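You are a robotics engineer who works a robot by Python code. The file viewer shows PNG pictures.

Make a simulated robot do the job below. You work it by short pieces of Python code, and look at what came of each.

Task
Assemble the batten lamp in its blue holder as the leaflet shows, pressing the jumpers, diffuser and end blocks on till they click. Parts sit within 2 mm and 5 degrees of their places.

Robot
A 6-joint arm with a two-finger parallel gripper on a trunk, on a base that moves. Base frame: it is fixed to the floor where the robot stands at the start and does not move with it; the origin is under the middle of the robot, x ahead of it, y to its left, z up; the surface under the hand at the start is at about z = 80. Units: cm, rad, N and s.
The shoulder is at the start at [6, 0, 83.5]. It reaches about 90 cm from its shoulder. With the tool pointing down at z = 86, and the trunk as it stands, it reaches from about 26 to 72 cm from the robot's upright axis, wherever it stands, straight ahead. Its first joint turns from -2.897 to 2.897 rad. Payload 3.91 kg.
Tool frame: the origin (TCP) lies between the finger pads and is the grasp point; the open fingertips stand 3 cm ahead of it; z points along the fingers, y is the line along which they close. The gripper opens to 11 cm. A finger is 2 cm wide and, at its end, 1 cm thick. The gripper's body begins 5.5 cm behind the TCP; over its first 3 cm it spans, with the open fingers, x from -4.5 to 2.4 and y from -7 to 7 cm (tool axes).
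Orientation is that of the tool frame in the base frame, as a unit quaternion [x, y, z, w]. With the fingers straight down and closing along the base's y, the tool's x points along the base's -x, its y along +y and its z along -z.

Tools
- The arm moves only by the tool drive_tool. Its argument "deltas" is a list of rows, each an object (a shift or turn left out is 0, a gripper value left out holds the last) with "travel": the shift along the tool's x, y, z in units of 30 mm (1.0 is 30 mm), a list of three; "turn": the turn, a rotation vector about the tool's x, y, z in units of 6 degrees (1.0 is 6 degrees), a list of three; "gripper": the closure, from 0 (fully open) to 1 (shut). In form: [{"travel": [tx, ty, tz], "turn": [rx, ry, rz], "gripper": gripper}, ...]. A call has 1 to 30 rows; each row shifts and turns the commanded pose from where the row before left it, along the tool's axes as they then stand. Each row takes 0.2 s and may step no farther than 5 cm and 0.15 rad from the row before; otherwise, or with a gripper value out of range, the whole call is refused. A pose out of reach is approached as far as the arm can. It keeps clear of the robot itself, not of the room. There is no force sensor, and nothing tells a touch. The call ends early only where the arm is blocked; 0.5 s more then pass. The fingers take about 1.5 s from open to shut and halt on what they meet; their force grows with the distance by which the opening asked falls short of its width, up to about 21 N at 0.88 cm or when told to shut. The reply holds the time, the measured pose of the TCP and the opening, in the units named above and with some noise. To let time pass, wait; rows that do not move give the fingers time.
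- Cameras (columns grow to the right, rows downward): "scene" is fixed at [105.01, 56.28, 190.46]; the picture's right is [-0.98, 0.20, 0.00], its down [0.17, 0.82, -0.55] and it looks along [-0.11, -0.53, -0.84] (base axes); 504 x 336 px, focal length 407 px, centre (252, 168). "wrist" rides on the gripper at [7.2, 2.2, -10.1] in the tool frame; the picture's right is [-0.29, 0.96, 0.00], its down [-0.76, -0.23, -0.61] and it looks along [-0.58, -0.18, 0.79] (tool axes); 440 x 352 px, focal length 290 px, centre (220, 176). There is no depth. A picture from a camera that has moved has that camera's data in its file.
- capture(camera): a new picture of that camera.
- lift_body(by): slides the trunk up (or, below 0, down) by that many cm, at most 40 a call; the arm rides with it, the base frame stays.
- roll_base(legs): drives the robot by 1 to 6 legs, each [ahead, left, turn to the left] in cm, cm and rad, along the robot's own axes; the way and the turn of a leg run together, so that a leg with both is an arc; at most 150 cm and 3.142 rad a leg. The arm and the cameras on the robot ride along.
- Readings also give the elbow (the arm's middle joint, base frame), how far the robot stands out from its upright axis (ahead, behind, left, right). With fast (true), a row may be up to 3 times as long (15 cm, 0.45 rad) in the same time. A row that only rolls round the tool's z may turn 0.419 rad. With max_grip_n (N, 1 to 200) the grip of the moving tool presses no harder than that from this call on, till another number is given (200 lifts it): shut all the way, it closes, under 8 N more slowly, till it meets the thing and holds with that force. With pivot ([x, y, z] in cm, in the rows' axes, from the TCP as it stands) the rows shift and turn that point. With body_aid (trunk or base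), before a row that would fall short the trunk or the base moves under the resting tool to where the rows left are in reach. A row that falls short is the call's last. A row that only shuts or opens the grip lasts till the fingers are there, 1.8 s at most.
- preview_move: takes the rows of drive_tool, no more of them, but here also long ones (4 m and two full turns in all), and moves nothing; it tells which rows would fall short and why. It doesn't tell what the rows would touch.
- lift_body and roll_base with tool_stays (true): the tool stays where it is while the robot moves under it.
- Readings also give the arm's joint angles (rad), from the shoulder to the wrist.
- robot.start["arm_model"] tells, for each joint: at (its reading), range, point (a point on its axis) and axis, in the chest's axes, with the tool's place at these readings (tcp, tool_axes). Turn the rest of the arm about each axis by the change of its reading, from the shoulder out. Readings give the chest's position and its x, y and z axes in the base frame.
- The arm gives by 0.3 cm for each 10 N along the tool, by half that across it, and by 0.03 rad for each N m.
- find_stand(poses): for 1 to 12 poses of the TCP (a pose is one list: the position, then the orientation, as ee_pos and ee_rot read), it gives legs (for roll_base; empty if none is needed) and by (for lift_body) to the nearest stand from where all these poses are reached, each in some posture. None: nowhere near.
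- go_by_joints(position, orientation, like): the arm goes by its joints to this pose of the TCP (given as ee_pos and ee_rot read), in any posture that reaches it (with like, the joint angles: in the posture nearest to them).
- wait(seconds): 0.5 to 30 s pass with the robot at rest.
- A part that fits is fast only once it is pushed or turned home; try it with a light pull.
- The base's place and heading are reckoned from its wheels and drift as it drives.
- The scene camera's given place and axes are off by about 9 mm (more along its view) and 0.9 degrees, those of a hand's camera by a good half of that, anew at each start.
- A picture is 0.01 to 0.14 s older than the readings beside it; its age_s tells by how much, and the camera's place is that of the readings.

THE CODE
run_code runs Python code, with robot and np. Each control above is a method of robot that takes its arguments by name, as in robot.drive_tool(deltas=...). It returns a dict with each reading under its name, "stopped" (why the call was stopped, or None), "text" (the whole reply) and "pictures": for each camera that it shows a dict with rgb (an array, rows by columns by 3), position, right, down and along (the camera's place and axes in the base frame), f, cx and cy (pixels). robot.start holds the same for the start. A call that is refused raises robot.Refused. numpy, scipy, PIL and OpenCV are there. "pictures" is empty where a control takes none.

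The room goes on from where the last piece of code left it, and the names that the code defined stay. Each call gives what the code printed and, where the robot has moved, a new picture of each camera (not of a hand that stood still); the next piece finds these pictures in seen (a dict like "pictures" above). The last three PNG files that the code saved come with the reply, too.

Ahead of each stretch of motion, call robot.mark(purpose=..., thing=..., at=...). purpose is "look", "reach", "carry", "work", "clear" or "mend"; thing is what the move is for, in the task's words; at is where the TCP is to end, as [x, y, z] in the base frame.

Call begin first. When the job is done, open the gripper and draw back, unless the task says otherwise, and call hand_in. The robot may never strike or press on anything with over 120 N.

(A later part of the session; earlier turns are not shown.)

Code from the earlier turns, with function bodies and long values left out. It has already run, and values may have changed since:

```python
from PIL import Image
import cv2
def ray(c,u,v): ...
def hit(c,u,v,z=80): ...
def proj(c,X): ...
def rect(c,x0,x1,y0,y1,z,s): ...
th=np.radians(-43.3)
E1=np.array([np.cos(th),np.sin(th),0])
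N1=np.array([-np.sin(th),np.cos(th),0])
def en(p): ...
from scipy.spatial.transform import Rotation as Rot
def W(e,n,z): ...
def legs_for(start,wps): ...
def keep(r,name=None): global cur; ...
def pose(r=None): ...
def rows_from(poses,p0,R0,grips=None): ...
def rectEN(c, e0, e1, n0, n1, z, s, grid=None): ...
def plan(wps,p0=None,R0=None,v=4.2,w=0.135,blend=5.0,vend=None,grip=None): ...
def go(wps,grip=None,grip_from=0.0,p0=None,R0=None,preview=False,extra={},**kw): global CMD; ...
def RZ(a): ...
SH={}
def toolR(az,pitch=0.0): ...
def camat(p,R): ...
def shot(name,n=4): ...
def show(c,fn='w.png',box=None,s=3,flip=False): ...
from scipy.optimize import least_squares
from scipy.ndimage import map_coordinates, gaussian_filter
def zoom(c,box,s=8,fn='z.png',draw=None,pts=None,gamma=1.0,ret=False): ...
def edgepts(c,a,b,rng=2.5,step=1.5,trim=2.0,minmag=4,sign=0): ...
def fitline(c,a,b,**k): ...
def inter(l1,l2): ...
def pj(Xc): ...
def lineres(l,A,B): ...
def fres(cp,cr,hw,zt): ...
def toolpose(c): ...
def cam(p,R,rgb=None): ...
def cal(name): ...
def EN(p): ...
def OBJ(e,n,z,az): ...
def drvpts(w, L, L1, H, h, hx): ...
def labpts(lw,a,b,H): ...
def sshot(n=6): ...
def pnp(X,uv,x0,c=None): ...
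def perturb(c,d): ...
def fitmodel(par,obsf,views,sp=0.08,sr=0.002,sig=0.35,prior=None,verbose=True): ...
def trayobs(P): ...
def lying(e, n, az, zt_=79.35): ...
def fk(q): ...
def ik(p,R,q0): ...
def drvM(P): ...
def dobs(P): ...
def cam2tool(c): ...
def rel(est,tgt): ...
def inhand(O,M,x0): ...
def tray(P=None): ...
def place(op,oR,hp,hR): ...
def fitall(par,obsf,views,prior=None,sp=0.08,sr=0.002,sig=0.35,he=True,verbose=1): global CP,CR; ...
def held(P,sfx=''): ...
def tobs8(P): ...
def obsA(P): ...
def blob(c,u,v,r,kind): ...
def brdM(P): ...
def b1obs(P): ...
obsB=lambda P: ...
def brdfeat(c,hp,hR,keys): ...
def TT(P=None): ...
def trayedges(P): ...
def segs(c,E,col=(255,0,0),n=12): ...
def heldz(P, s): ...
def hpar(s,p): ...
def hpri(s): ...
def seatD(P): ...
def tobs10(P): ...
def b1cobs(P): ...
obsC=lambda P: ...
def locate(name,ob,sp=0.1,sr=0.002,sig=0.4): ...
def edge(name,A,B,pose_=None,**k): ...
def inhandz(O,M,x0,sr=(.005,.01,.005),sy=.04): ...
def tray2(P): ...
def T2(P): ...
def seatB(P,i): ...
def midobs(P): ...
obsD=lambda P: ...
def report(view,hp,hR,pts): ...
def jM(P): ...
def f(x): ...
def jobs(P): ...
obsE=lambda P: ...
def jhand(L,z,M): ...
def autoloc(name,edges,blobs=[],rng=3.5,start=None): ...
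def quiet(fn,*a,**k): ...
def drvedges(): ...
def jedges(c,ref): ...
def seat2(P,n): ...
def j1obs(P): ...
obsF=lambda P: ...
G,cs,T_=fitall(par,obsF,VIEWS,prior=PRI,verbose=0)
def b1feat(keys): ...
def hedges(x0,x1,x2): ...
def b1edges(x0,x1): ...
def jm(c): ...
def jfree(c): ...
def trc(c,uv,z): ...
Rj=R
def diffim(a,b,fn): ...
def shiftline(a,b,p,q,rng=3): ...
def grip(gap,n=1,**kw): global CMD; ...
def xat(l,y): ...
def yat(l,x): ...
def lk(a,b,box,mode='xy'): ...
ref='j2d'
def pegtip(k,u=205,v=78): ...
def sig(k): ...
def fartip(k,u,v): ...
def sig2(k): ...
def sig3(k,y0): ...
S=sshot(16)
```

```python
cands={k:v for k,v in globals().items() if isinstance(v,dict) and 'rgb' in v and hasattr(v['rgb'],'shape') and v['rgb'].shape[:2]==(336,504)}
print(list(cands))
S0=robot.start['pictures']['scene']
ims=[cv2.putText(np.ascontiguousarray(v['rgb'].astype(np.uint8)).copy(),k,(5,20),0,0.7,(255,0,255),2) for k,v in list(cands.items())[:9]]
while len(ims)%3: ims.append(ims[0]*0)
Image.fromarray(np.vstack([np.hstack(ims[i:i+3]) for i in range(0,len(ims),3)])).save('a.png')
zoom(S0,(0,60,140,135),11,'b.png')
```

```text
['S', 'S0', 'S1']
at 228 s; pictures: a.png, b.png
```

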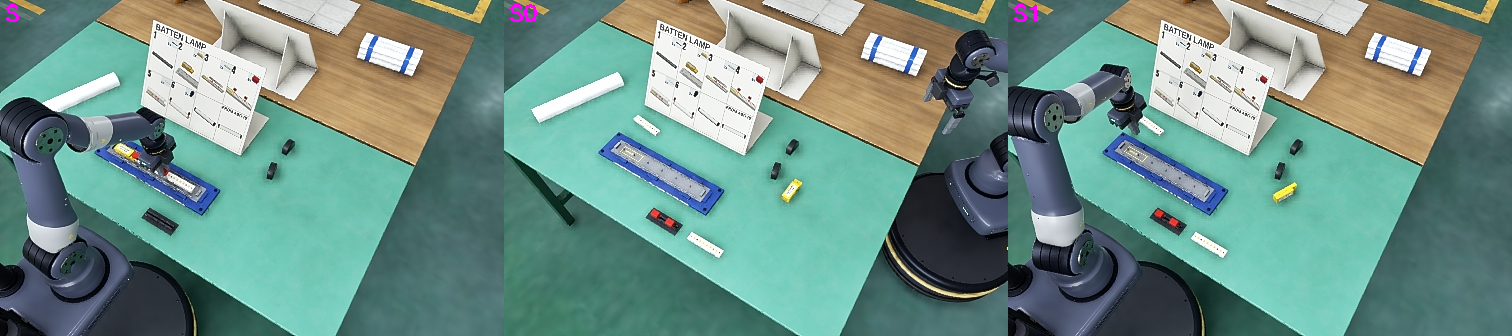

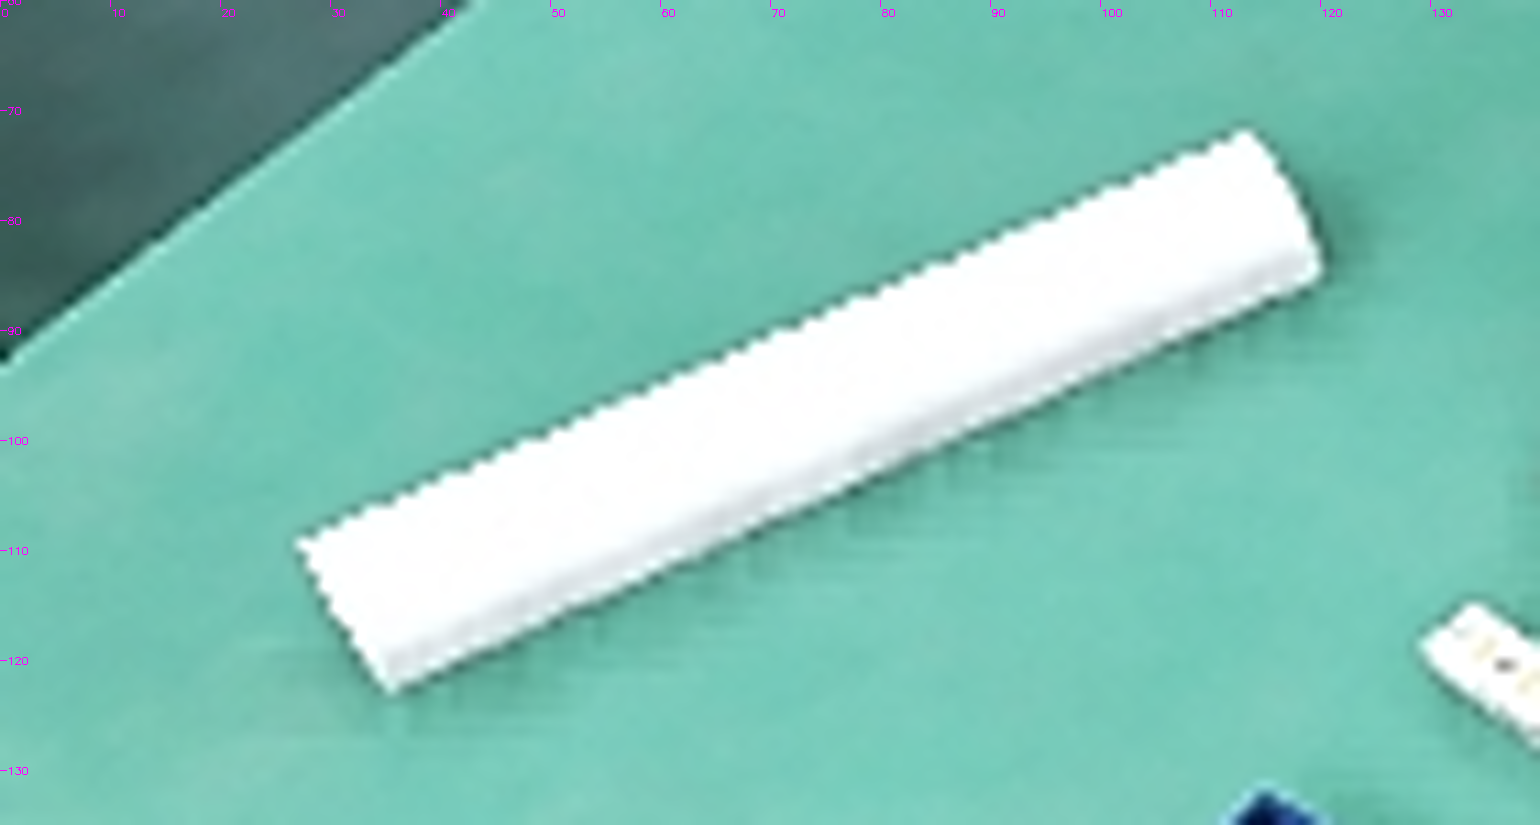

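```python
def scam(d,base=S0,rgb=None):
    Rr=Rot.from_rotvec(d[3:6]);c=dict(base)
    M=np.stack([base['right'],base['down'],base['along']],1);U,_,Vt=np.linalg.svd(M);M=U@Vt
    M=Rr.as_matrix()@M
    c.update(position=np.array(base['position'])+d[:3],right=M[:,0],down=M[:,1],along=M[:,2])
    if rgb is not None: c['rgb']=rgb
    return c
H=TT(G);hx,hy,hd=G['hx_'],G['hy_'],G['hd']
d0=np.concatenate([W(-0.2,7.7,0)-W(0,0,0),np.zeros(3)])
c=scam(d0)
Ed=trayedges(G)
bo,bR=OBJ(G['be'],G['bn'],G['zt'],G['ba']);M=brdM(G)
Eb=[(bo+bR.apply(M[a]),bo+bR.apply(M[b])) for a,b in (('c0m','c1m'),('c1m','c1p'),('c1p','c0p'),('c0p','c0m'))]
jo=[W(G['je1'],G['jn1'],G['jz']+1.3),W(G['je2'],G['jn2'],G['jz']+1.3)]
zoom(c,(85,105,230,265),8,'a.png',draw=segs(c,Ed,n=30)+segs(c,Eb,n=3),pts=[proj(c,x) for x in jo])
```

```text
at 228 s; pictures: a.png
```

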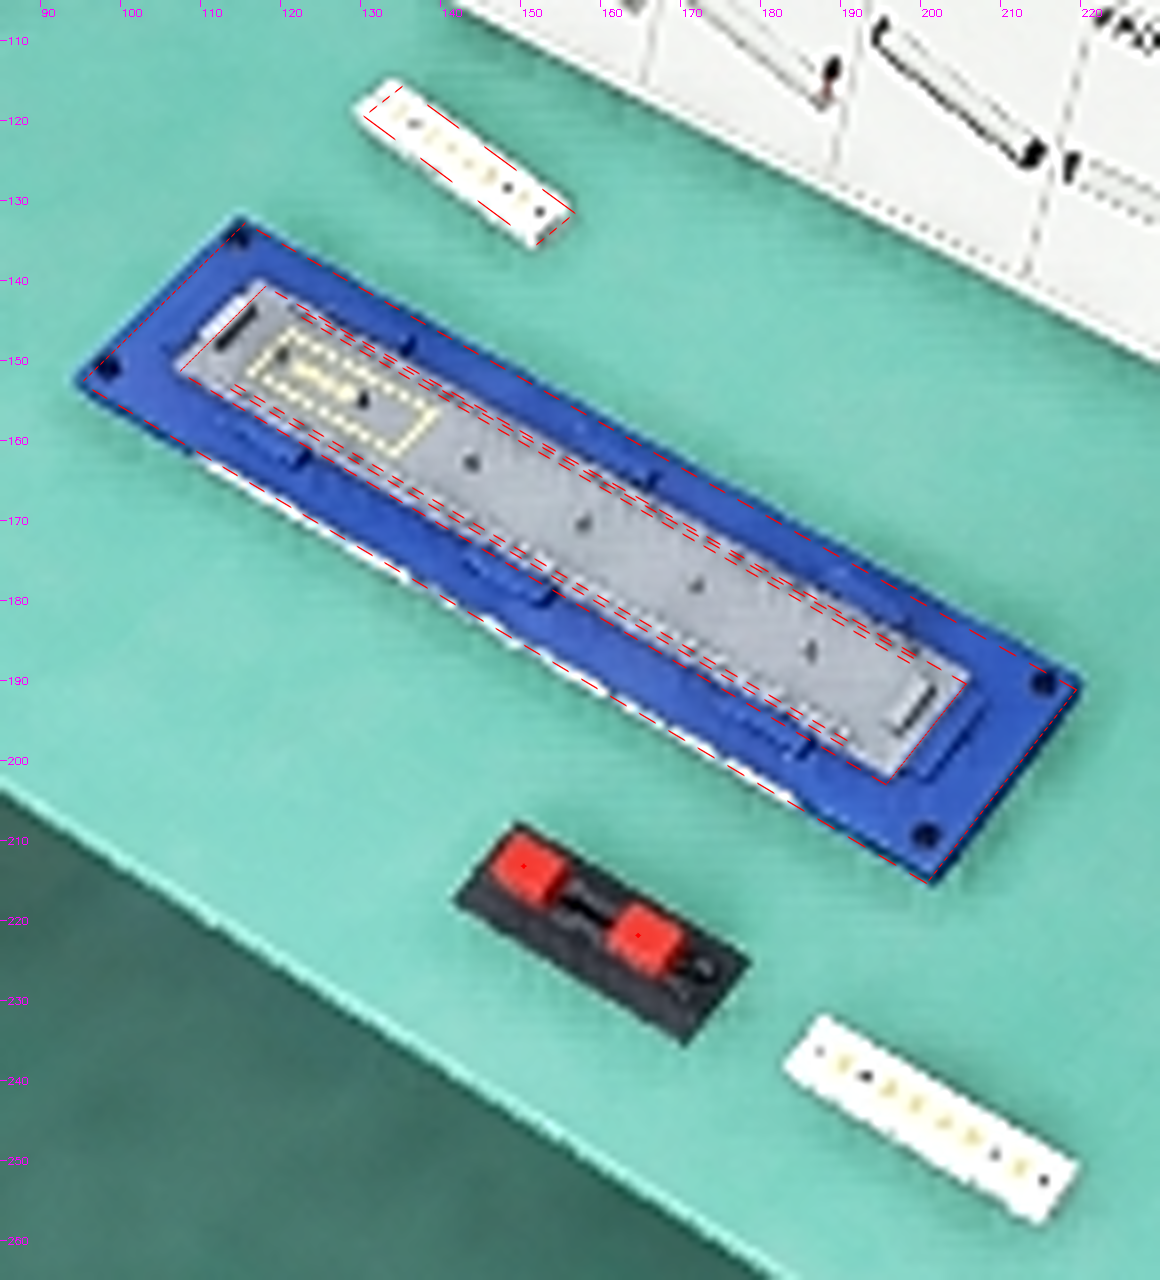

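```python
obs=[(H(G['p1'],0,.35),(120.3,149.4)),(H(9.95,0,.35),(130.4,155.0)),(H(4.3,0,.35),(144.0,162.8)),(H(-1.3,0,.35),(158.0,170.5)),(H(-6.8,0,.35),(172.1,178.2)),(H(-12.4,0,.35),(186.4,186.4)),
 (H(hx,-hy,-hd),(115.0,131.7)),(H(hx,hy,-hd),(94.1,152.5)),(H(-hx,-hy,-hd),(220.2,190.0)),(H(-18,-2.6,0),(206.1,189.4)),(H(-18,2.6,0),(196.4,202.2)),(H(18,2.6,0),(106.8,150.6)),
 (bo+bR.apply(M['j0']),(134.0,118.2)),(bo+bR.apply(M['p0']),(136.8,120.4)),(bo+bR.apply(M['p1']),(148.5,128.4)),(bo+bR.apply(M['j1']),(152.5,131.4)),(jo[0],(150.9,213.0)),(jo[1],(165.7,221.7))]
del obs[12]
def f(d):
    c=scam(d);return np.concatenate([(proj(c,X)-np.array(u))/0.3 for X,u in obs]+[[d[2]/1.0],d[3:5]/0.012,[d[5]/0.03]])
s=least_squares(f,d0,loss='soft_l1');SD=s.x;print(SD.round(4),(s.fun[:-4]*.3).round(1))
c=scam(SD)
# diffuser: arch profile, silhouette fit
def archprof(w,h0,h,n=24,p=2.0):
    t=np.linspace(0,np.pi,n);y=w/2*np.sign(np.cos(t))*abs(np.cos(t))**(2/p);z=h0+(h-h0)*np.sin(t)**(2/p)
    return np.concatenate([[[w/2,0]],np.stack([y,z],1),[[-w/2,0]]])
from scipy.spatial import ConvexHull
def hull(c,o,R,L,prof):
    X=np.concatenate([np.c_[np.full(len(prof),x),prof] for x in (-L/2,L/2)]);uv=proj(c,o+R.apply(X));return uv[ConvexHull(uv).vertices]
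def polydist(P,poly):
    A=poly;B=np.roll(poly,-1,0);D=B-A;N=np.stack([D[:,1],-D[:,0]],1)/np.linalg.norm(D,axis=1)[:,None]
    return ((P[:,None]-A[None])*N[None]).sum(-1).max(1)
import cv2
def contour(mask_f,level=0.5,s=8):
    m=cv2.resize(mask_f.astype(np.float32),None,fx=s,fy=s,interpolation=cv2.INTER_LINEAR)>level
    cs,_=cv2.findContours(m.astype(np.uint8),cv2.RETR_EXTERNAL,cv2.CHAIN_APPROX_NONE);k=max(cs,key=cv2.contourArea)[:,0]
    return (k+.5)/s
im=S0['rgb'].astype(float);m=np.zeros(im.shape[:2]);m[66:128,20:126]=(im[66:128,20:126,0]-110)/(250-110)
Cd=contour(m)[::8]
def f(x):
    o,R=OBJ(x[0],x[1],G['zt'],x[2]);return np.concatenate([polydist(Cd,hull(c,o,R,x[3],archprof(x[4],x[5],x[6])))/0.3,[(x[4]-5.2)/.1,(x[5]-2)/.7,(x[6]-3.6)/.5]])
s=least_squares(f,[146.6,67,-114.7,32,5.2,2,3.6],loss='soft_l1');print(s.x.round(2),np.std(s.fun[:-3])*.3);DF0=s.x
o,R=OBJ(s.x[0],s.x[1],G['zt'],s.x[2]);hl=hull(c,o,R,s.x[3],archprof(*s.x[4:]))
zoom(S0,(15,62,130,130),12,'b.png',draw=[(hl[i-1],hl[i]) for i in range(len(hl))])
```

```text
[ 5.7799e+00  4.7155e+00 -2.2110e-01  8.8000e-03 -1.7000e-03 -9.5000e-03] [-0.2 -0.1  0.1  0.2  0.2  0.1 -0.   0.2 -0.2  0.3  0.   0.3 -0.3  0.2
  0.2 -0.3 -0.1 -0.1  0.3 -0.1  0.  -0.  -0.2  0.2  0.4 -0.2 -0.1 -0.1
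  0.1 -0.1  0.1 -0.2 -0.2 -0.3]
[ 145.11   67.53 -114.48   31.98    5.16    1.23    3.38] 0.1525754637910113
at 228 s; pictures: b.png
```

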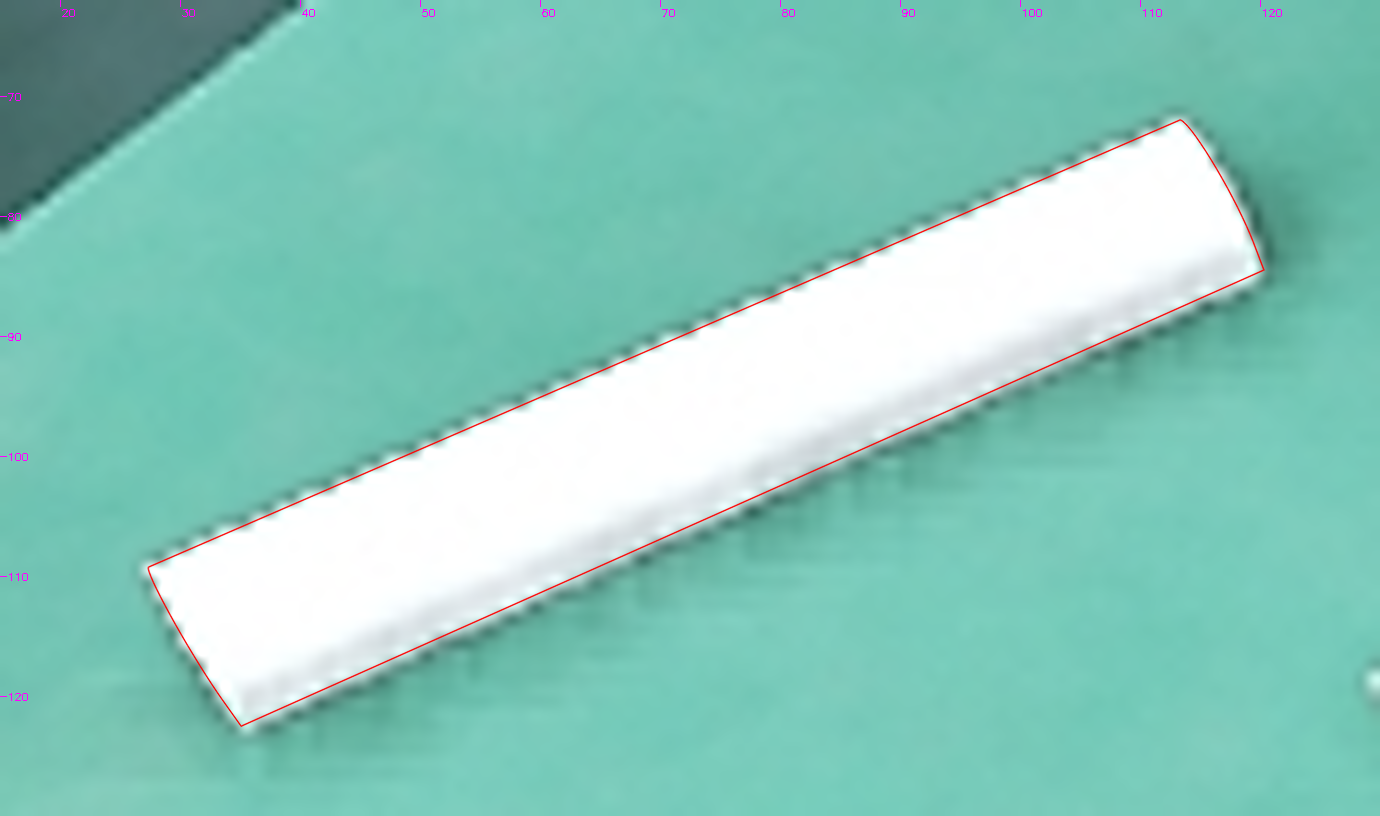

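```python
robot.mark(purpose='clear',thing='jumper',at=list(W(104,77.3,91)))
go([(W(96.93,77.46,86.35),Rj,0.6)])
grip(2.4)
Rd=toolR(-114.5)
go([(W(96.93,77.46,89.0),Rj,2.5),(W(104.5,77.3,91.0),Rj,3.5)],grip=1-7.8/11,blend=1.5)
c=shot('jv',8);show(c,'w.png',s=3)
go([(W(128,74,96),toolR(-140)),(W(143.5,67.5,98),Rd)],preview=True)
```

```text
t 229.5 rows 3 at [96.75 77.46 86.7 ] err [-0.14  0.12  0.35] [-0.62  0.29  0.15] gap 1.49 q [0.056, 0.407, 0.0, 1.82, 0.009, 0.901, 1.504]
gap 2.4 [96.81 77.48 86.52] None
t 231.7 rows 5 at [104.17  77.29  91.1 ] err [-0.25  0.22  0.1 ] [-0.41  0.2   0.15] gap 7.81 q [-0.148, 0.337, 0.0, 1.751, 0.002, 1.042, 1.714]
cam in tool [  7.17   2.28 -10.05] [-0.5813 -0.1783  0.7939]
12 every row is in reach
at 232 s; pictures: scene, wrist, w.png
```

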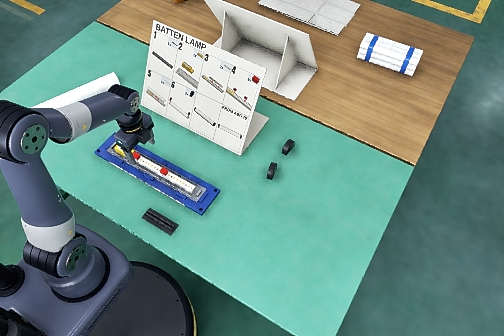

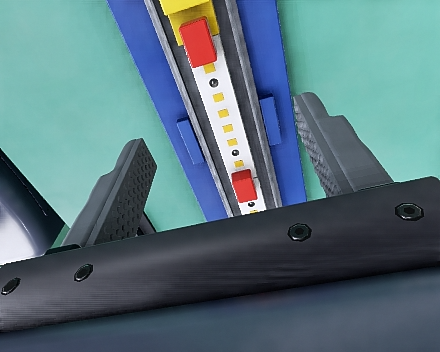

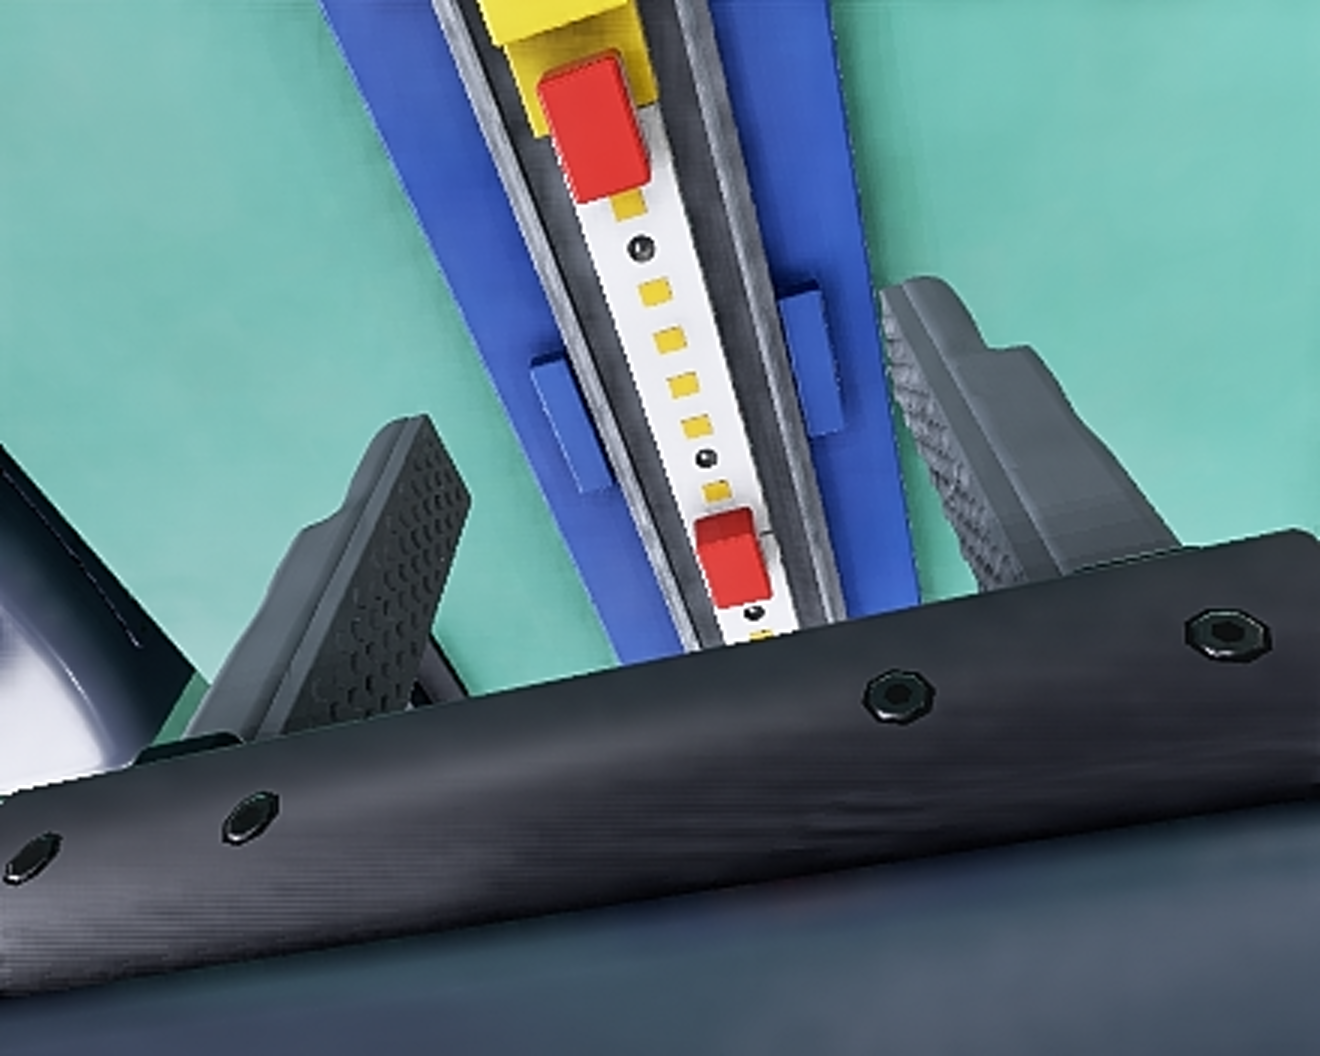

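```python
H=TT(G);kx,k0,k1=G['kx'],G['k0'],G['k1']
Eh=hedges(8.5,-4.5,-4)+[(H(-kx,k0+.1,0),H(-kx,k1-.1,0)),(H(-kx,-k0-.1,0),H(-kx,-k1+.1,0)),(H(1.8,k1,0),H(-1.8,k1,0)),(H(1.8,-k1,0),H(-1.8,-k1,0))]
ps=autoloc('jv',Eh,rng=3);c=cam(*ps,SH['jv']['rgb'])
o1,R1=tray(G)
def tr1(c,uv,z): return R1.inv().apply(hit(c,*uv,G['z']+z)-o1).round(3)
def meas(c,A,B,rng=2.0):
    l=fitline(c,proj(c,H(*A)),proj(c,H(*B)),rng=rng,trim=1,step=1);return tr1(c,l[0],A[2])[:2],tr1(c,l[1],A[2])[:2],l
dr=[]
for nm,A,B in [('railL top inner',(8,2.0,.43),(-6,2.0,.43)),('trayL',(8,2.6,0),(3,2.6,0)),('trayL',(-3,2.6,0),(-6,2.6,0)),('railR inner bottom',(8,-2.0,0),(-5,-2.0,0)),('trayR',(8,-2.6,0),(3,-2.6,0)),('trayR',(-3,-2.6,0),(-5.5,-2.6,0)),
   ('J1 nb',(8.15,.55,1.12),(8.15,-.55,1.12)),('J1 ft',(5.95,.55,2.42),(5.95,-.55,2.42)),('J1 Lt',(7.9,.75,2.42),(6.2,.75,2.42)),('J1 Rb',(7.9,-.75,1.12),(6.6,-.75,1.12)),
   ('J2 nb',(-2.95,.55,1.12),(-2.95,-.55,1.12)),('J2 ft',(-5.15,.55,2.42),(-5.15,-.55,2.42)),('J2 Lt',(-3.2,.75,2.42),(-4.9,.75,2.42)),('J2 Rb',(-3.2,-.75,1.12),(-4.6,-.75,1.12))]:
    a,b,l=meas(c,A,B);print(nm,a,b);dr.append(l)
for x in (4.3,-1.3,-6.8):
    q,t=fartip('jv',*proj(c,H(x,0,1.1)));print('hole',tr1(c,q,1.1),'tip',tr1(c,t,0.7))
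zoom(c,(150,0,300,225),6,'z.png',draw=dr)
```

```text
shift [ 0.07 -0.03  0.04] [-0.01 -0.03  0.02] res [-0.4 -0.6  0.3  0.1  0.1  0.1  0.   0.2  0.5  0.3 -0.4  0.1]
railL top inner [8.    2.001] [-5.991  1.95 ]
trayL [8.001 2.585] [3.004 2.562]
trayL [-2.991  2.543] [-5.986  2.529]
railR inner bottom [ 8.    -2.005] [-4.999 -2.047]
trayR [ 8.    -2.605] [ 2.998 -2.631]
trayR [-3.002 -2.663] [-5.501 -2.645]
J1 nb [8.033 0.543] [ 8.078 -0.557]
J1 ft [5.98  0.549] [ 5.977 -0.55 ]
J1 Lt [7.9   0.768] [6.2   0.817]
J1 Rb [ 7.901 -0.698] [ 6.6   -0.721]
J2 nb [-2.92   0.548] [-2.899 -0.552]
J2 ft [-5.096  0.546] [-5.083 -0.553]
J2 Lt [-3.205  0.784] [-4.905  0.781]
J2 Rb [-3.199 -0.755] [-4.592 -0.808]
hole [ 4.398 -0.072  1.1  ] tip [4.255 0.007 0.7  ]
hole [-1.193 -0.074  1.1  ] tip [-1.35   0.003  0.7  ]
hole [-6.683 -0.081  1.1  ] tip [-7.093 -0.027  0.7  ]
at 232 s; pictures: z.png
```

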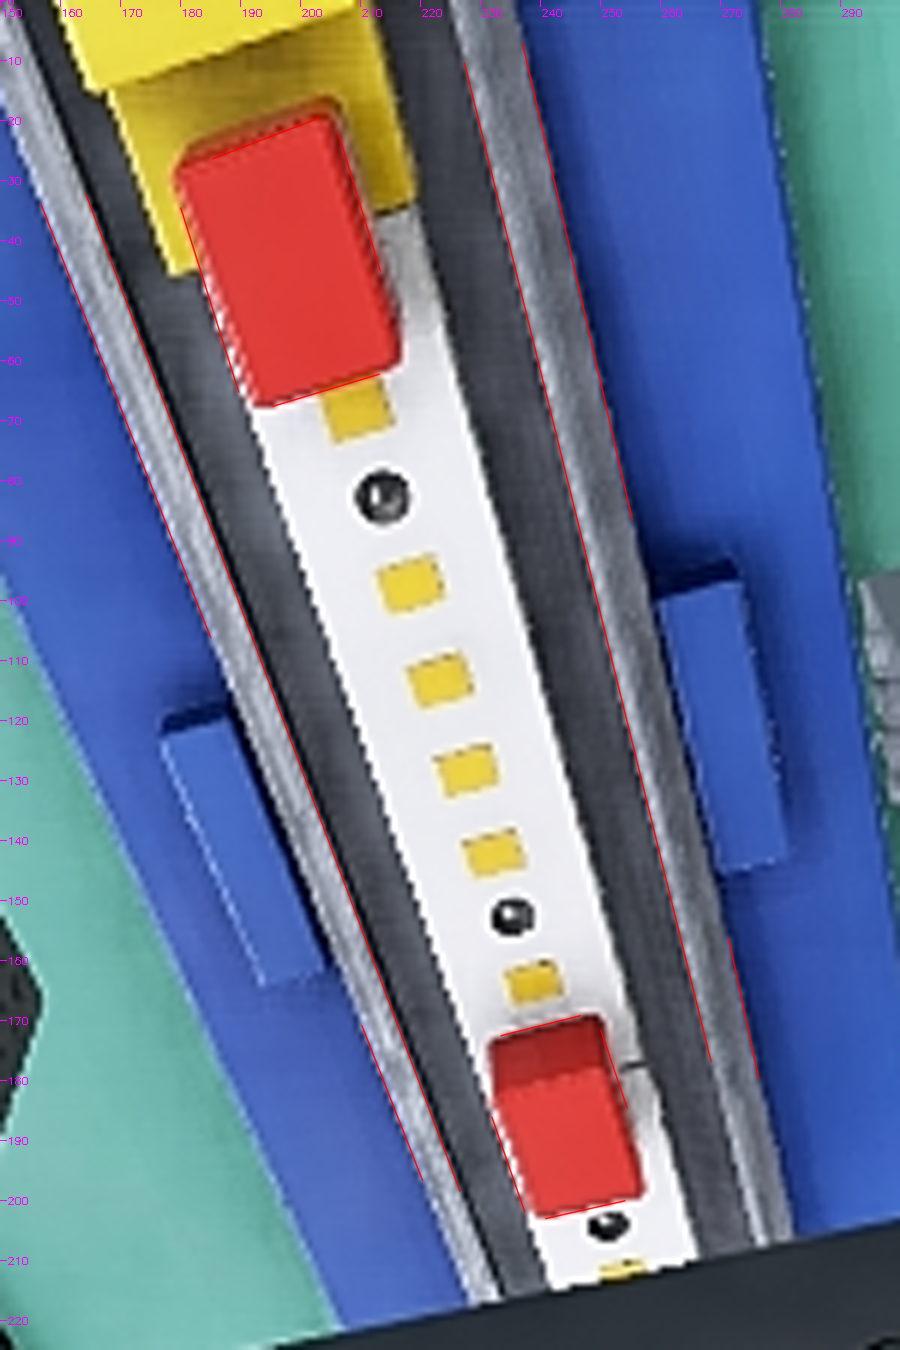

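```python
G.update(sx=0.04,sy=-0.03,sa=0.18)
robot.mark(purpose='reach',thing='diffuser',at=list(W(145.1,67.5,83.7)))
go([(W(128,74,96),toolR(-140)),(W(144.5,67.5,97.5),Rd)])
c=shot('dfa',8)
c=cal('dfa');o,R=OBJ(DF0[0],DF0[1],G['zt'],DF0[2])
pr=archprof(*DF0[4:]);P3=lambda x,q:o+R.apply([x,q[0],q[1]])
Ee=[(P3(16,pr[i]),P3(16,pr[i+1])) for i in range(len(pr)-1)]+[(P3(-10,pr[i]),P3(16,pr[i])) for i in (0,1,len(pr)-2,len(pr)-1)]
zoom(c,(100,0,340,260),5,'z.png',draw=segs(c,Ee,n=6),gamma=2.0)
```

```text
t 235.3 rows 12 at [144.26  67.59  97.78] err [-0.12  0.23  0.28] [-0.07  0.34 -0.05] gap 7.81 q [-0.78, 1.108, 0.0, 0.255, -0.007, 1.775, 1.201]
cam in tool [  7.23   2.13 -10.19] [-0.5826 -0.177   0.7934]
at 235 s; pictures: scene, wrist, z.png
```

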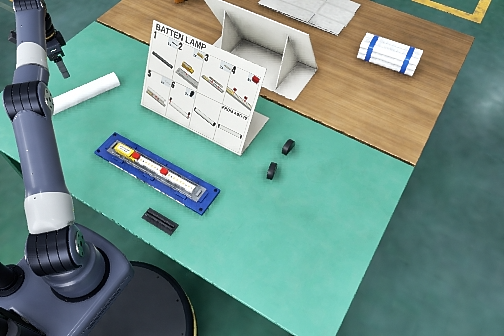

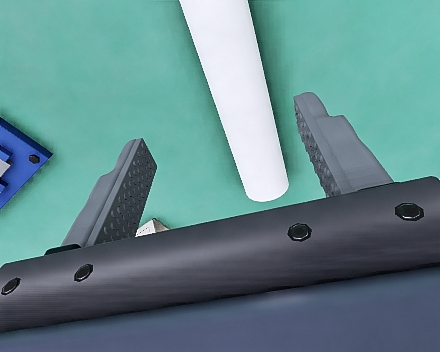

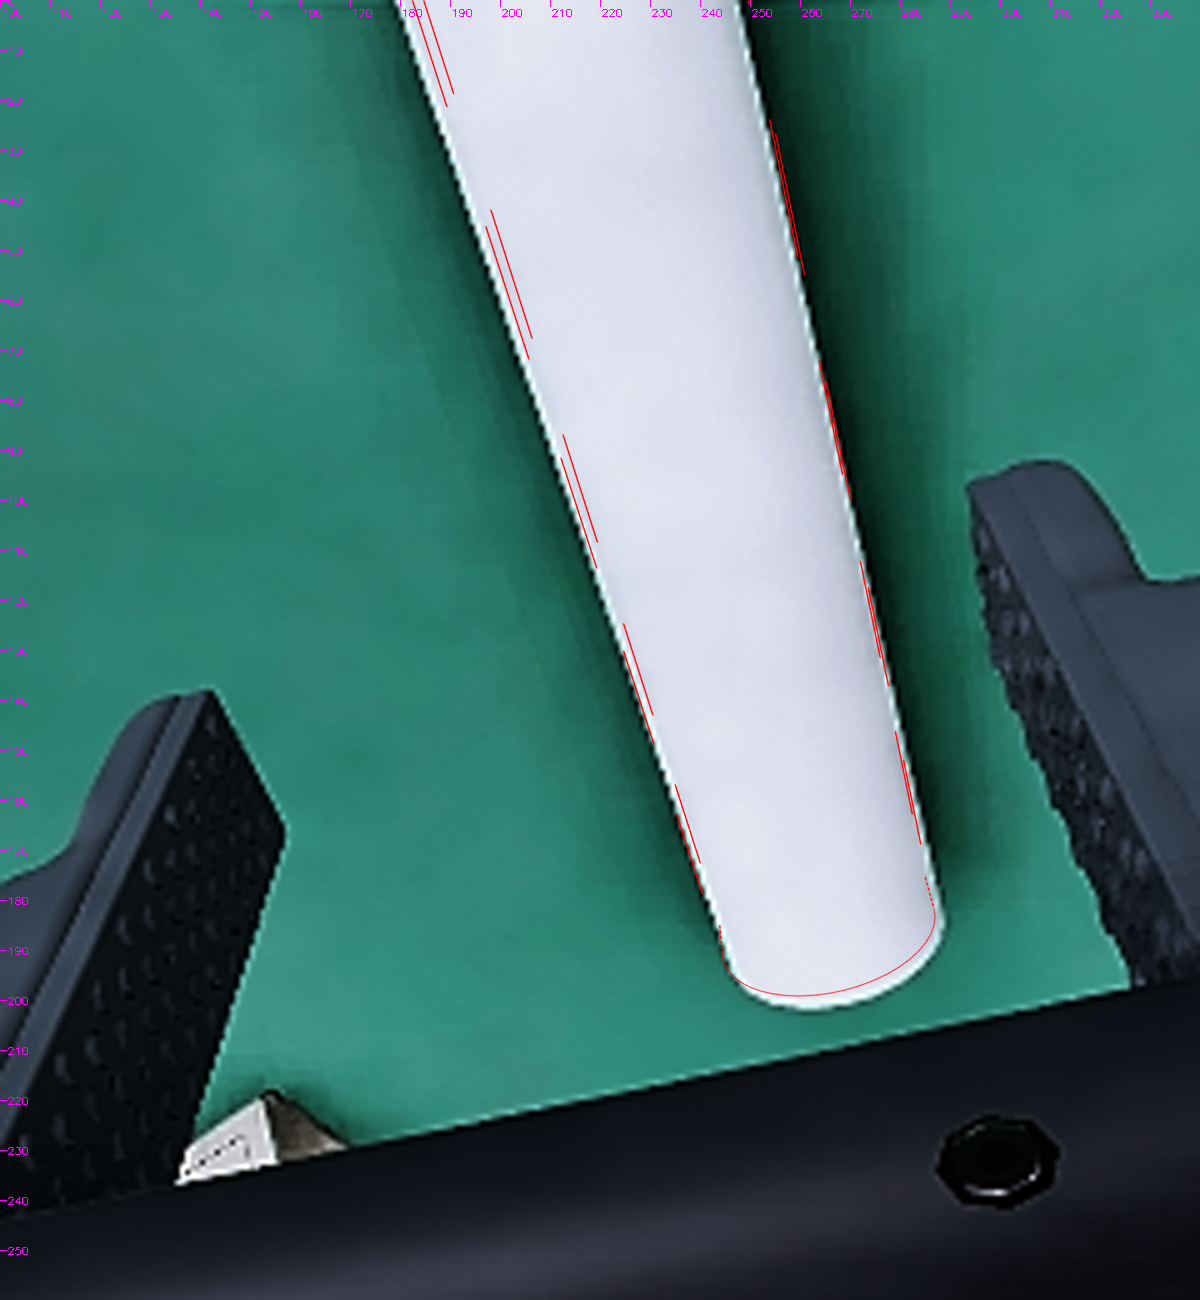

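```python
def refine_pts(c,P,nrm,rng=2.0):
    im=c['rgb'].astype(float);ds=np.arange(-rng-1,rng+1.01,0.25);out=[]
    for q,n in zip(P,nrm):
        t=np.array([-n[1],n[0]]);g=q[None,None]+ds[:,None,None]*n+np.array([-1,0,1])[None,:,None]*t
        pr=np.stack([map_coordinates(im[...,k],[g[...,1]-.5,g[...,0]-.5],order=1,mode='nearest').mean(1) for k in range(3)],-1)
        m=np.linalg.norm(pr[4:]-pr[:-4],axis=1);dd=ds[2:-2];i=int(np.argmax(np.where(abs(dd)<=rng,m,0)))
        if i<2 or i>len(m)-3: continue
        w=np.clip(m[i-2:i+3]-0.5*m[i],0,None);out.append(q+n*(w@dd[i-2:i+3])/w.sum())
    return np.array(out)
def subcontour(c,m,step=12,rng=1.5,keepf=None):
    C=contour(m);tg=np.roll(C,-16,0)-np.roll(C,16,0);tg/=np.linalg.norm(tg,axis=1)[:,None]+1e-9;N=np.stack([tg[:,1],-tg[:,0]],1)
    C,N=C[::step],N[::step]
    if keepf is not None: k=keepf(C);C,N=C[k],N[k]
    return refine_pts(c,C,N,rng)
cw=cal('dfa');im=cw['rgb'].astype(float);m=np.zeros(im.shape[:2]);m[0:204,170:291]=(im[0:204,170:291,0]-95)/(220-95)
Cw=subcontour(cw,m,keepf=lambda C:C[:,1]>3)
cs=scam(SD);im=S0['rgb'].astype(float);m=np.zeros(im.shape[:2]);m[66:128,20:126]=(im[66:128,20:126,0]-110)/(250-110)
Cs=subcontour(cs,m,step=8,rng=1.0)
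def hullclip(c,o,R,x0,x1,prof):
    X=np.concatenate([np.c_[np.full(len(prof),x),prof] for x in (x0,x1)]);uv=proj(c,o+R.apply(X));return uv[ConvexHull(uv).vertices]
def f(x):
    o,R=OBJ(x[0],x[1],G['zt']+x[11],x[2]);pr=archprof(x[4],x[5],x[6],n=48,p=x[7])
    o2_,R2_=OBJ(x[0]+x[8],x[1]+x[9],G['zt'],x[2]+x[10])
    return np.concatenate([polydist(Cw,hullclip(cw,o,R,-10,x[3]/2,pr))/0.4,polydist(Cs,hull(cs,o2_,R2_,x[3],pr))/0.4,[(x[4]-5.2)/.1,(x[5]-1.5)/1,(x[6]-3.6)/.6,(x[7]-2)/.3,x[8]/.15,x[9]/.15,x[10]/.3,x[11]/.1]])
s=least_squares(f,list(DF0)+[2,0,0,0,0],loss='soft_l1');print(s.x.round(2),np.std(s.fun[:len(Cw)])*.4,np.std(s.fun[len(Cw):-8])*.4);DF1=s.x
print(np.sqrt(np.diag(np.linalg.inv(s.jac.T@s.jac))).round(2))
o,R=OBJ(DF1[0],DF1[1],G['zt']+DF1[11],DF1[2]);hl=hullclip(cw,o,R,-10,DF1[3]/2,archprof(*DF1[4:7],n=48,p=DF1[7]))
zoom(cw,(220,140,300,210),14,'z.png',draw=[(hl[i-1],hl[i]) for i in range(len(hl))],gamma=2.0)
show(SH['b1a'],'a.png',box=(310,0,440,200),s=7)
```

```text
code134:11: RuntimeWarning: divide by zero encountered in power
  t=np.linspace(0,np.pi,n);y=w/2*np.sign(np.cos(t))*abs(np.cos(t))**(2/p);z=h0+(h-h0)*np.sin(t)**(2/p)
code138:20: RuntimeWarning: invalid value encountered in matmul
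  X=np.concatenate([np.c_[np.full(len(prof),x),prof] for x in (x0,x1)]);uv=proj(c,o+R.apply(X));return uv[ConvexHull(uv).vertices]
Traceback (most recent call last):
  File "code138", line 25, in <module>
    s=least_squares(f,list(DF0)+[2,0,0,0,0],loss='soft_l1');print(s.x.round(2),np.std(s.fun[:len(Cw)])*.4,np.std(s.fun[len(Cw):-8])*.4);DF1=s.x
  File "code138", line 24, in f
    return np.concatenate([polydist(Cw,hullclip(cw,o,R,-10,x[3]/2,pr))/0.4,polydist(Cs,hull(cs,o2_,R2_,x[3],pr))/0.4,[(x[4]-5.2)/.1,(x[5]-1.5)/1,(x[6]-3.6)/.6,(x[7]-2)/.3,x[8]/.15,x[9]/.15,x[10]/.3,x[11]/.1]])
                                       ~~~~~~~~^^^^^^^^^^^^^^^^^^^^^^
  File "code138", line 20, in hullclip
    X=np.concatenate([np.c_[np.full(len(prof),x),prof] for x in (x0,x1)]);uv=proj(c,o+R.apply(X));return uv[ConvexHull(uv).vertices]
                                                                                                            ~~~~~~~~~~^^^^
ValueError: Points cannot contain NaN
at 235 s; pictures: none, as the robot has not moved
```

```python
lo=[140,60,-125,30,4.5,0.2,2.5,1.5,-2,-2,-3,-1];hi=[150,75,-105,34,6,3,5,4,2,2,3,1]
s=least_squares(f,list(DF0)+[2,0,0,0,0],loss='soft_l1',bounds=(lo,hi));print(s.x.round(2),np.std(s.fun[:len(Cw)])*.4,np.std(s.fun[len(Cw):-8])*.4);DF1=s.x
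print(np.sqrt(np.diag(np.linalg.inv(s.jac.T@s.jac))).round(2))
o,R=OBJ(DF1[0],DF1[1],G['zt']+DF1[11],DF1[2]);hl=hullclip(cw,o,R,-10,DF1[3]/2,archprof(*DF1[4:7],n=48,p=DF1[7]))
zoom(cw,(220,140,300,210),14,'z.png',draw=[(hl[i-1],hl[i]) for i in range(len(hl))],gamma=2.0)
show(SH['b1a'],'a.png',box=(310,0,440,200),s=7)
```

```text
[ 1.4493e+02  6.7400e+01 -1.1351e+02  3.1980e+01  5.2100e+00  1.1600e+00
  3.6000e+00  1.9900e+00  4.0000e-02  1.7000e-01 -9.9000e-01  7.0000e-02] 0.07948976378502948 0.11110612180497192
[0.06 0.11 0.02 0.06 0.04 0.22 0.06 0.11 0.07 0.1  0.1  0.11]
at 235 s; pictures: z.png, a.png
```

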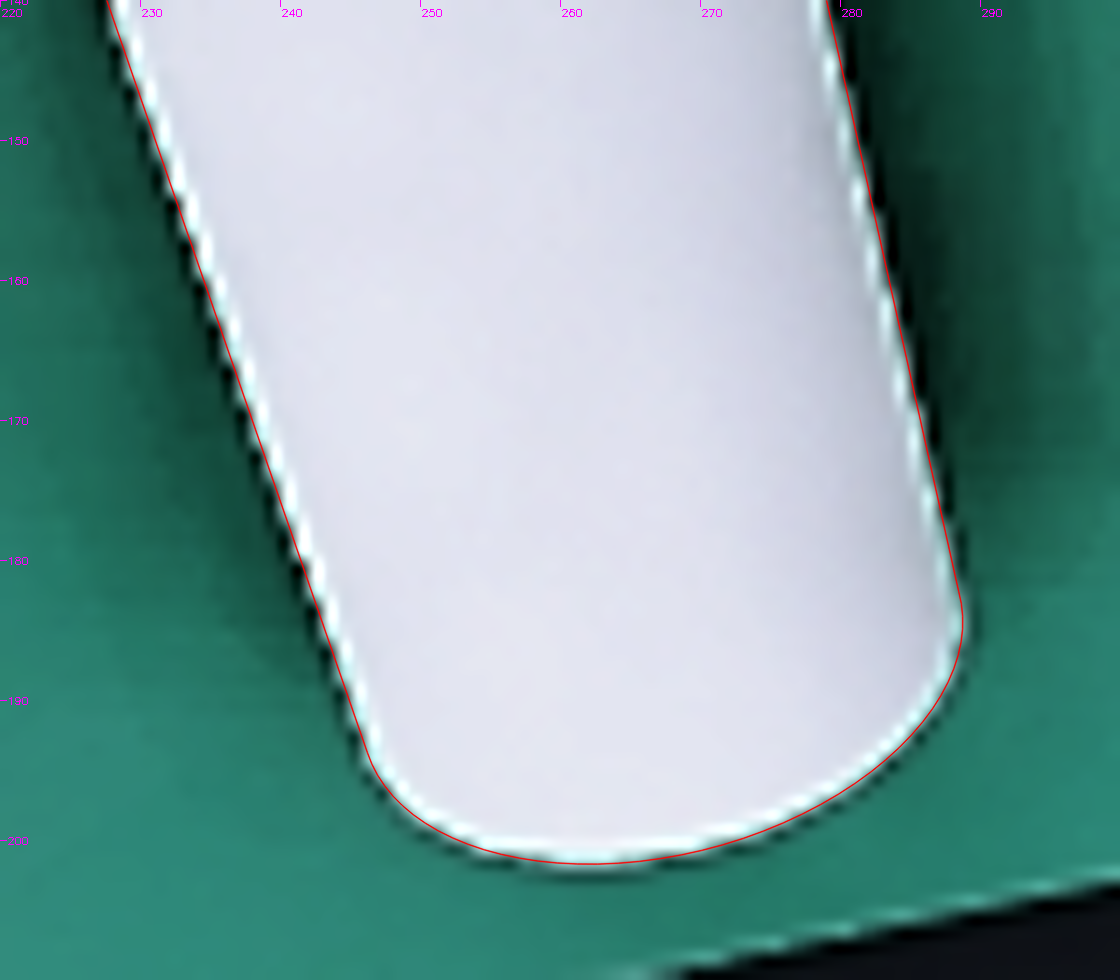

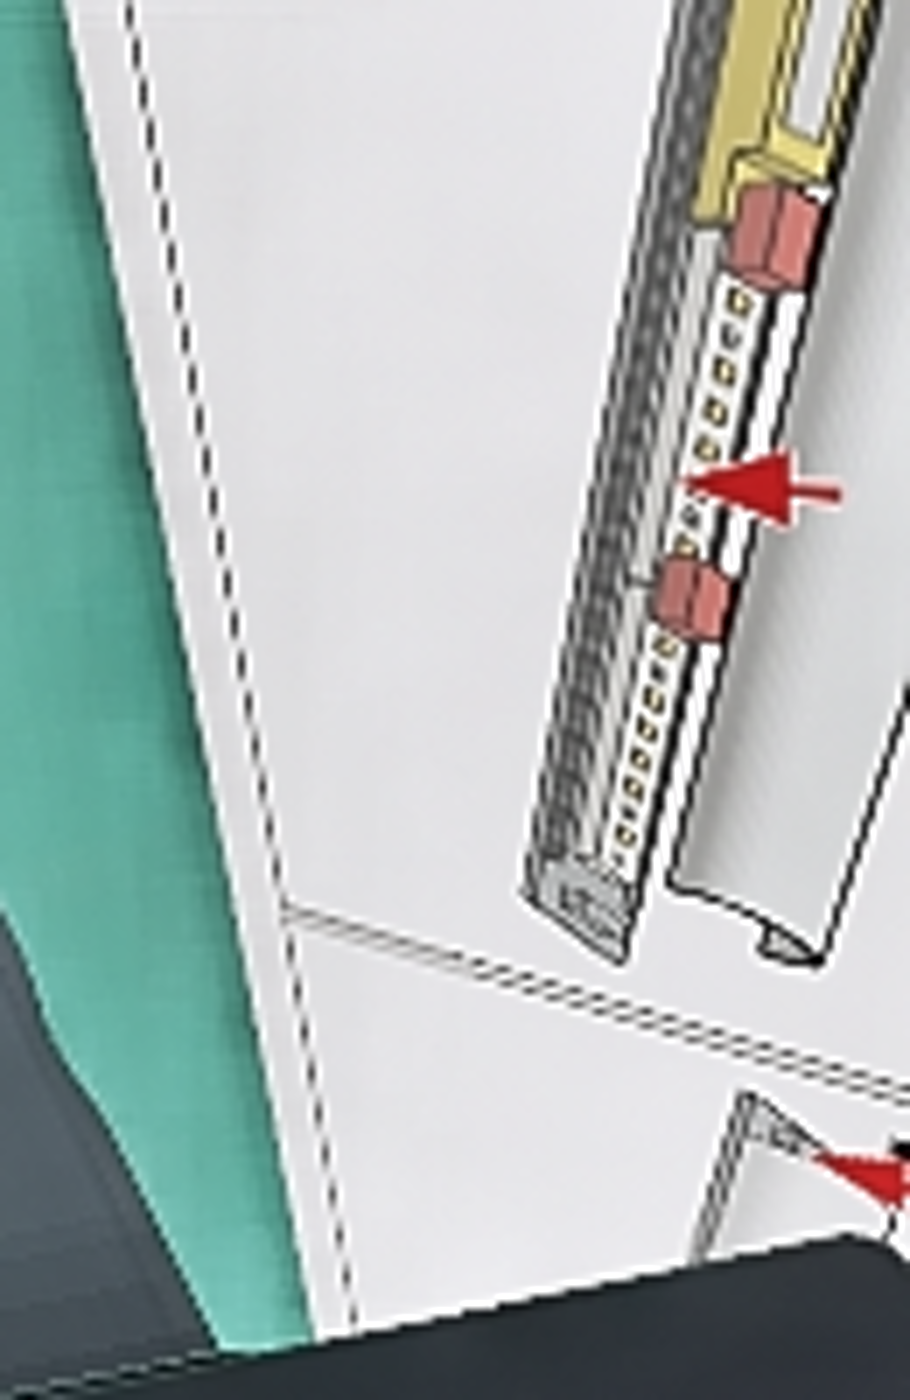

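```python
Rd=toolR(-113.6)
go([(W(145.05,67.42,88.5),Rd,3.5),(W(145.05,67.42,83.42),Rd,2.2)],blend=2)
c=shot('dfb',8)
DP=archprof(5.2,1.0,3.6,n=48)
def dfhand(name,z0=3.7,show_=True):
    """diffuser axis in the tool frame from its two silhouette lines: y, z(bottom), yaw, pitch"""
    ct=cam(np.zeros(3),Rot.identity(),SH[name]['rgb']);R0=Rot.from_quat([0,1,0,0])
    def sil(x):
        R=Rot.from_rotvec([0,x[3],x[2]])*R0;o=np.array([0,x[0],x[1]]);cp=R.inv().apply(ct['position']-o)
        ang=np.arctan2(DP[:,0]-cp[1],cp[2]-DP[:,1]);out=[]
        for i in (np.argmin(ang),np.argmax(ang)): out.append([o+R.apply([xx,*DP[i]]) for xx in (-5.5,-1.6)])
        return out
    x0=np.array([0,z0,0,0]);x=x0
    for rng in (6,2):
        Ls=[]
        for A,B in sil(x):
            a,b=proj(ct,A),proj(ct,B)
            a=a+(b-a)*max(0,(3-a[1])/(b[1]-a[1]));Ls.append(np.array(fitline(ct,a,b,rng=rng,trim=1,step=1)))
        f=lambda x:np.concatenate([np.array(sum([lineres(l,proj(ct,A),proj(ct,B)) for l,(A,B) in zip(Ls,sil(x))],[]))/0.15,[x[3]/0.02]])
        x=least_squares(f,x).x
    print(name,'y %.3f zbottom %.3f yaw %.2f pitch %.2f'%(x[0],x[1],np.degrees(x[2]),np.degrees(x[3])),np.round(Ls,1).tolist())
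    if show_: zoom(ct,(80,0,340,240),5,'z.png',draw=[tuple(l) for l in Ls])
    return x
p,R=toolpose(c);print(EN(p));x=dfhand('dfb',z0=p[2]-G['zt'])
o,Ro=OBJ(DF1[0],DF1[1],G['zt'],DF1[2]);print('centre in tool',R.inv().apply(o-p))
```

```text
t 237.1 rows 7 at [144.92  67.57  83.7 ] err [0.01 0.2  0.28] [-0.29  0.29 -0.03] gap 7.81 q [-0.785, 1.173, 0.0, 0.548, -0.003, 1.415, 1.194]
cam in tool [  6.94   2.17 -10.22] [-0.5794 -0.1793  0.7951]
[144.83554094  67.4846405   83.75650332]
dfb y 0.157 zbottom 3.852 yaw -0.29 pitch 0.23 [[[123.2, 43.2], [163.0, 128.3]], [[248.1, 3.0], [267.1, 93.3]]]
centre in tool [-0.01253413  0.10838799  3.97956638]
at 237 s; pictures: scene, wrist, z.png
```

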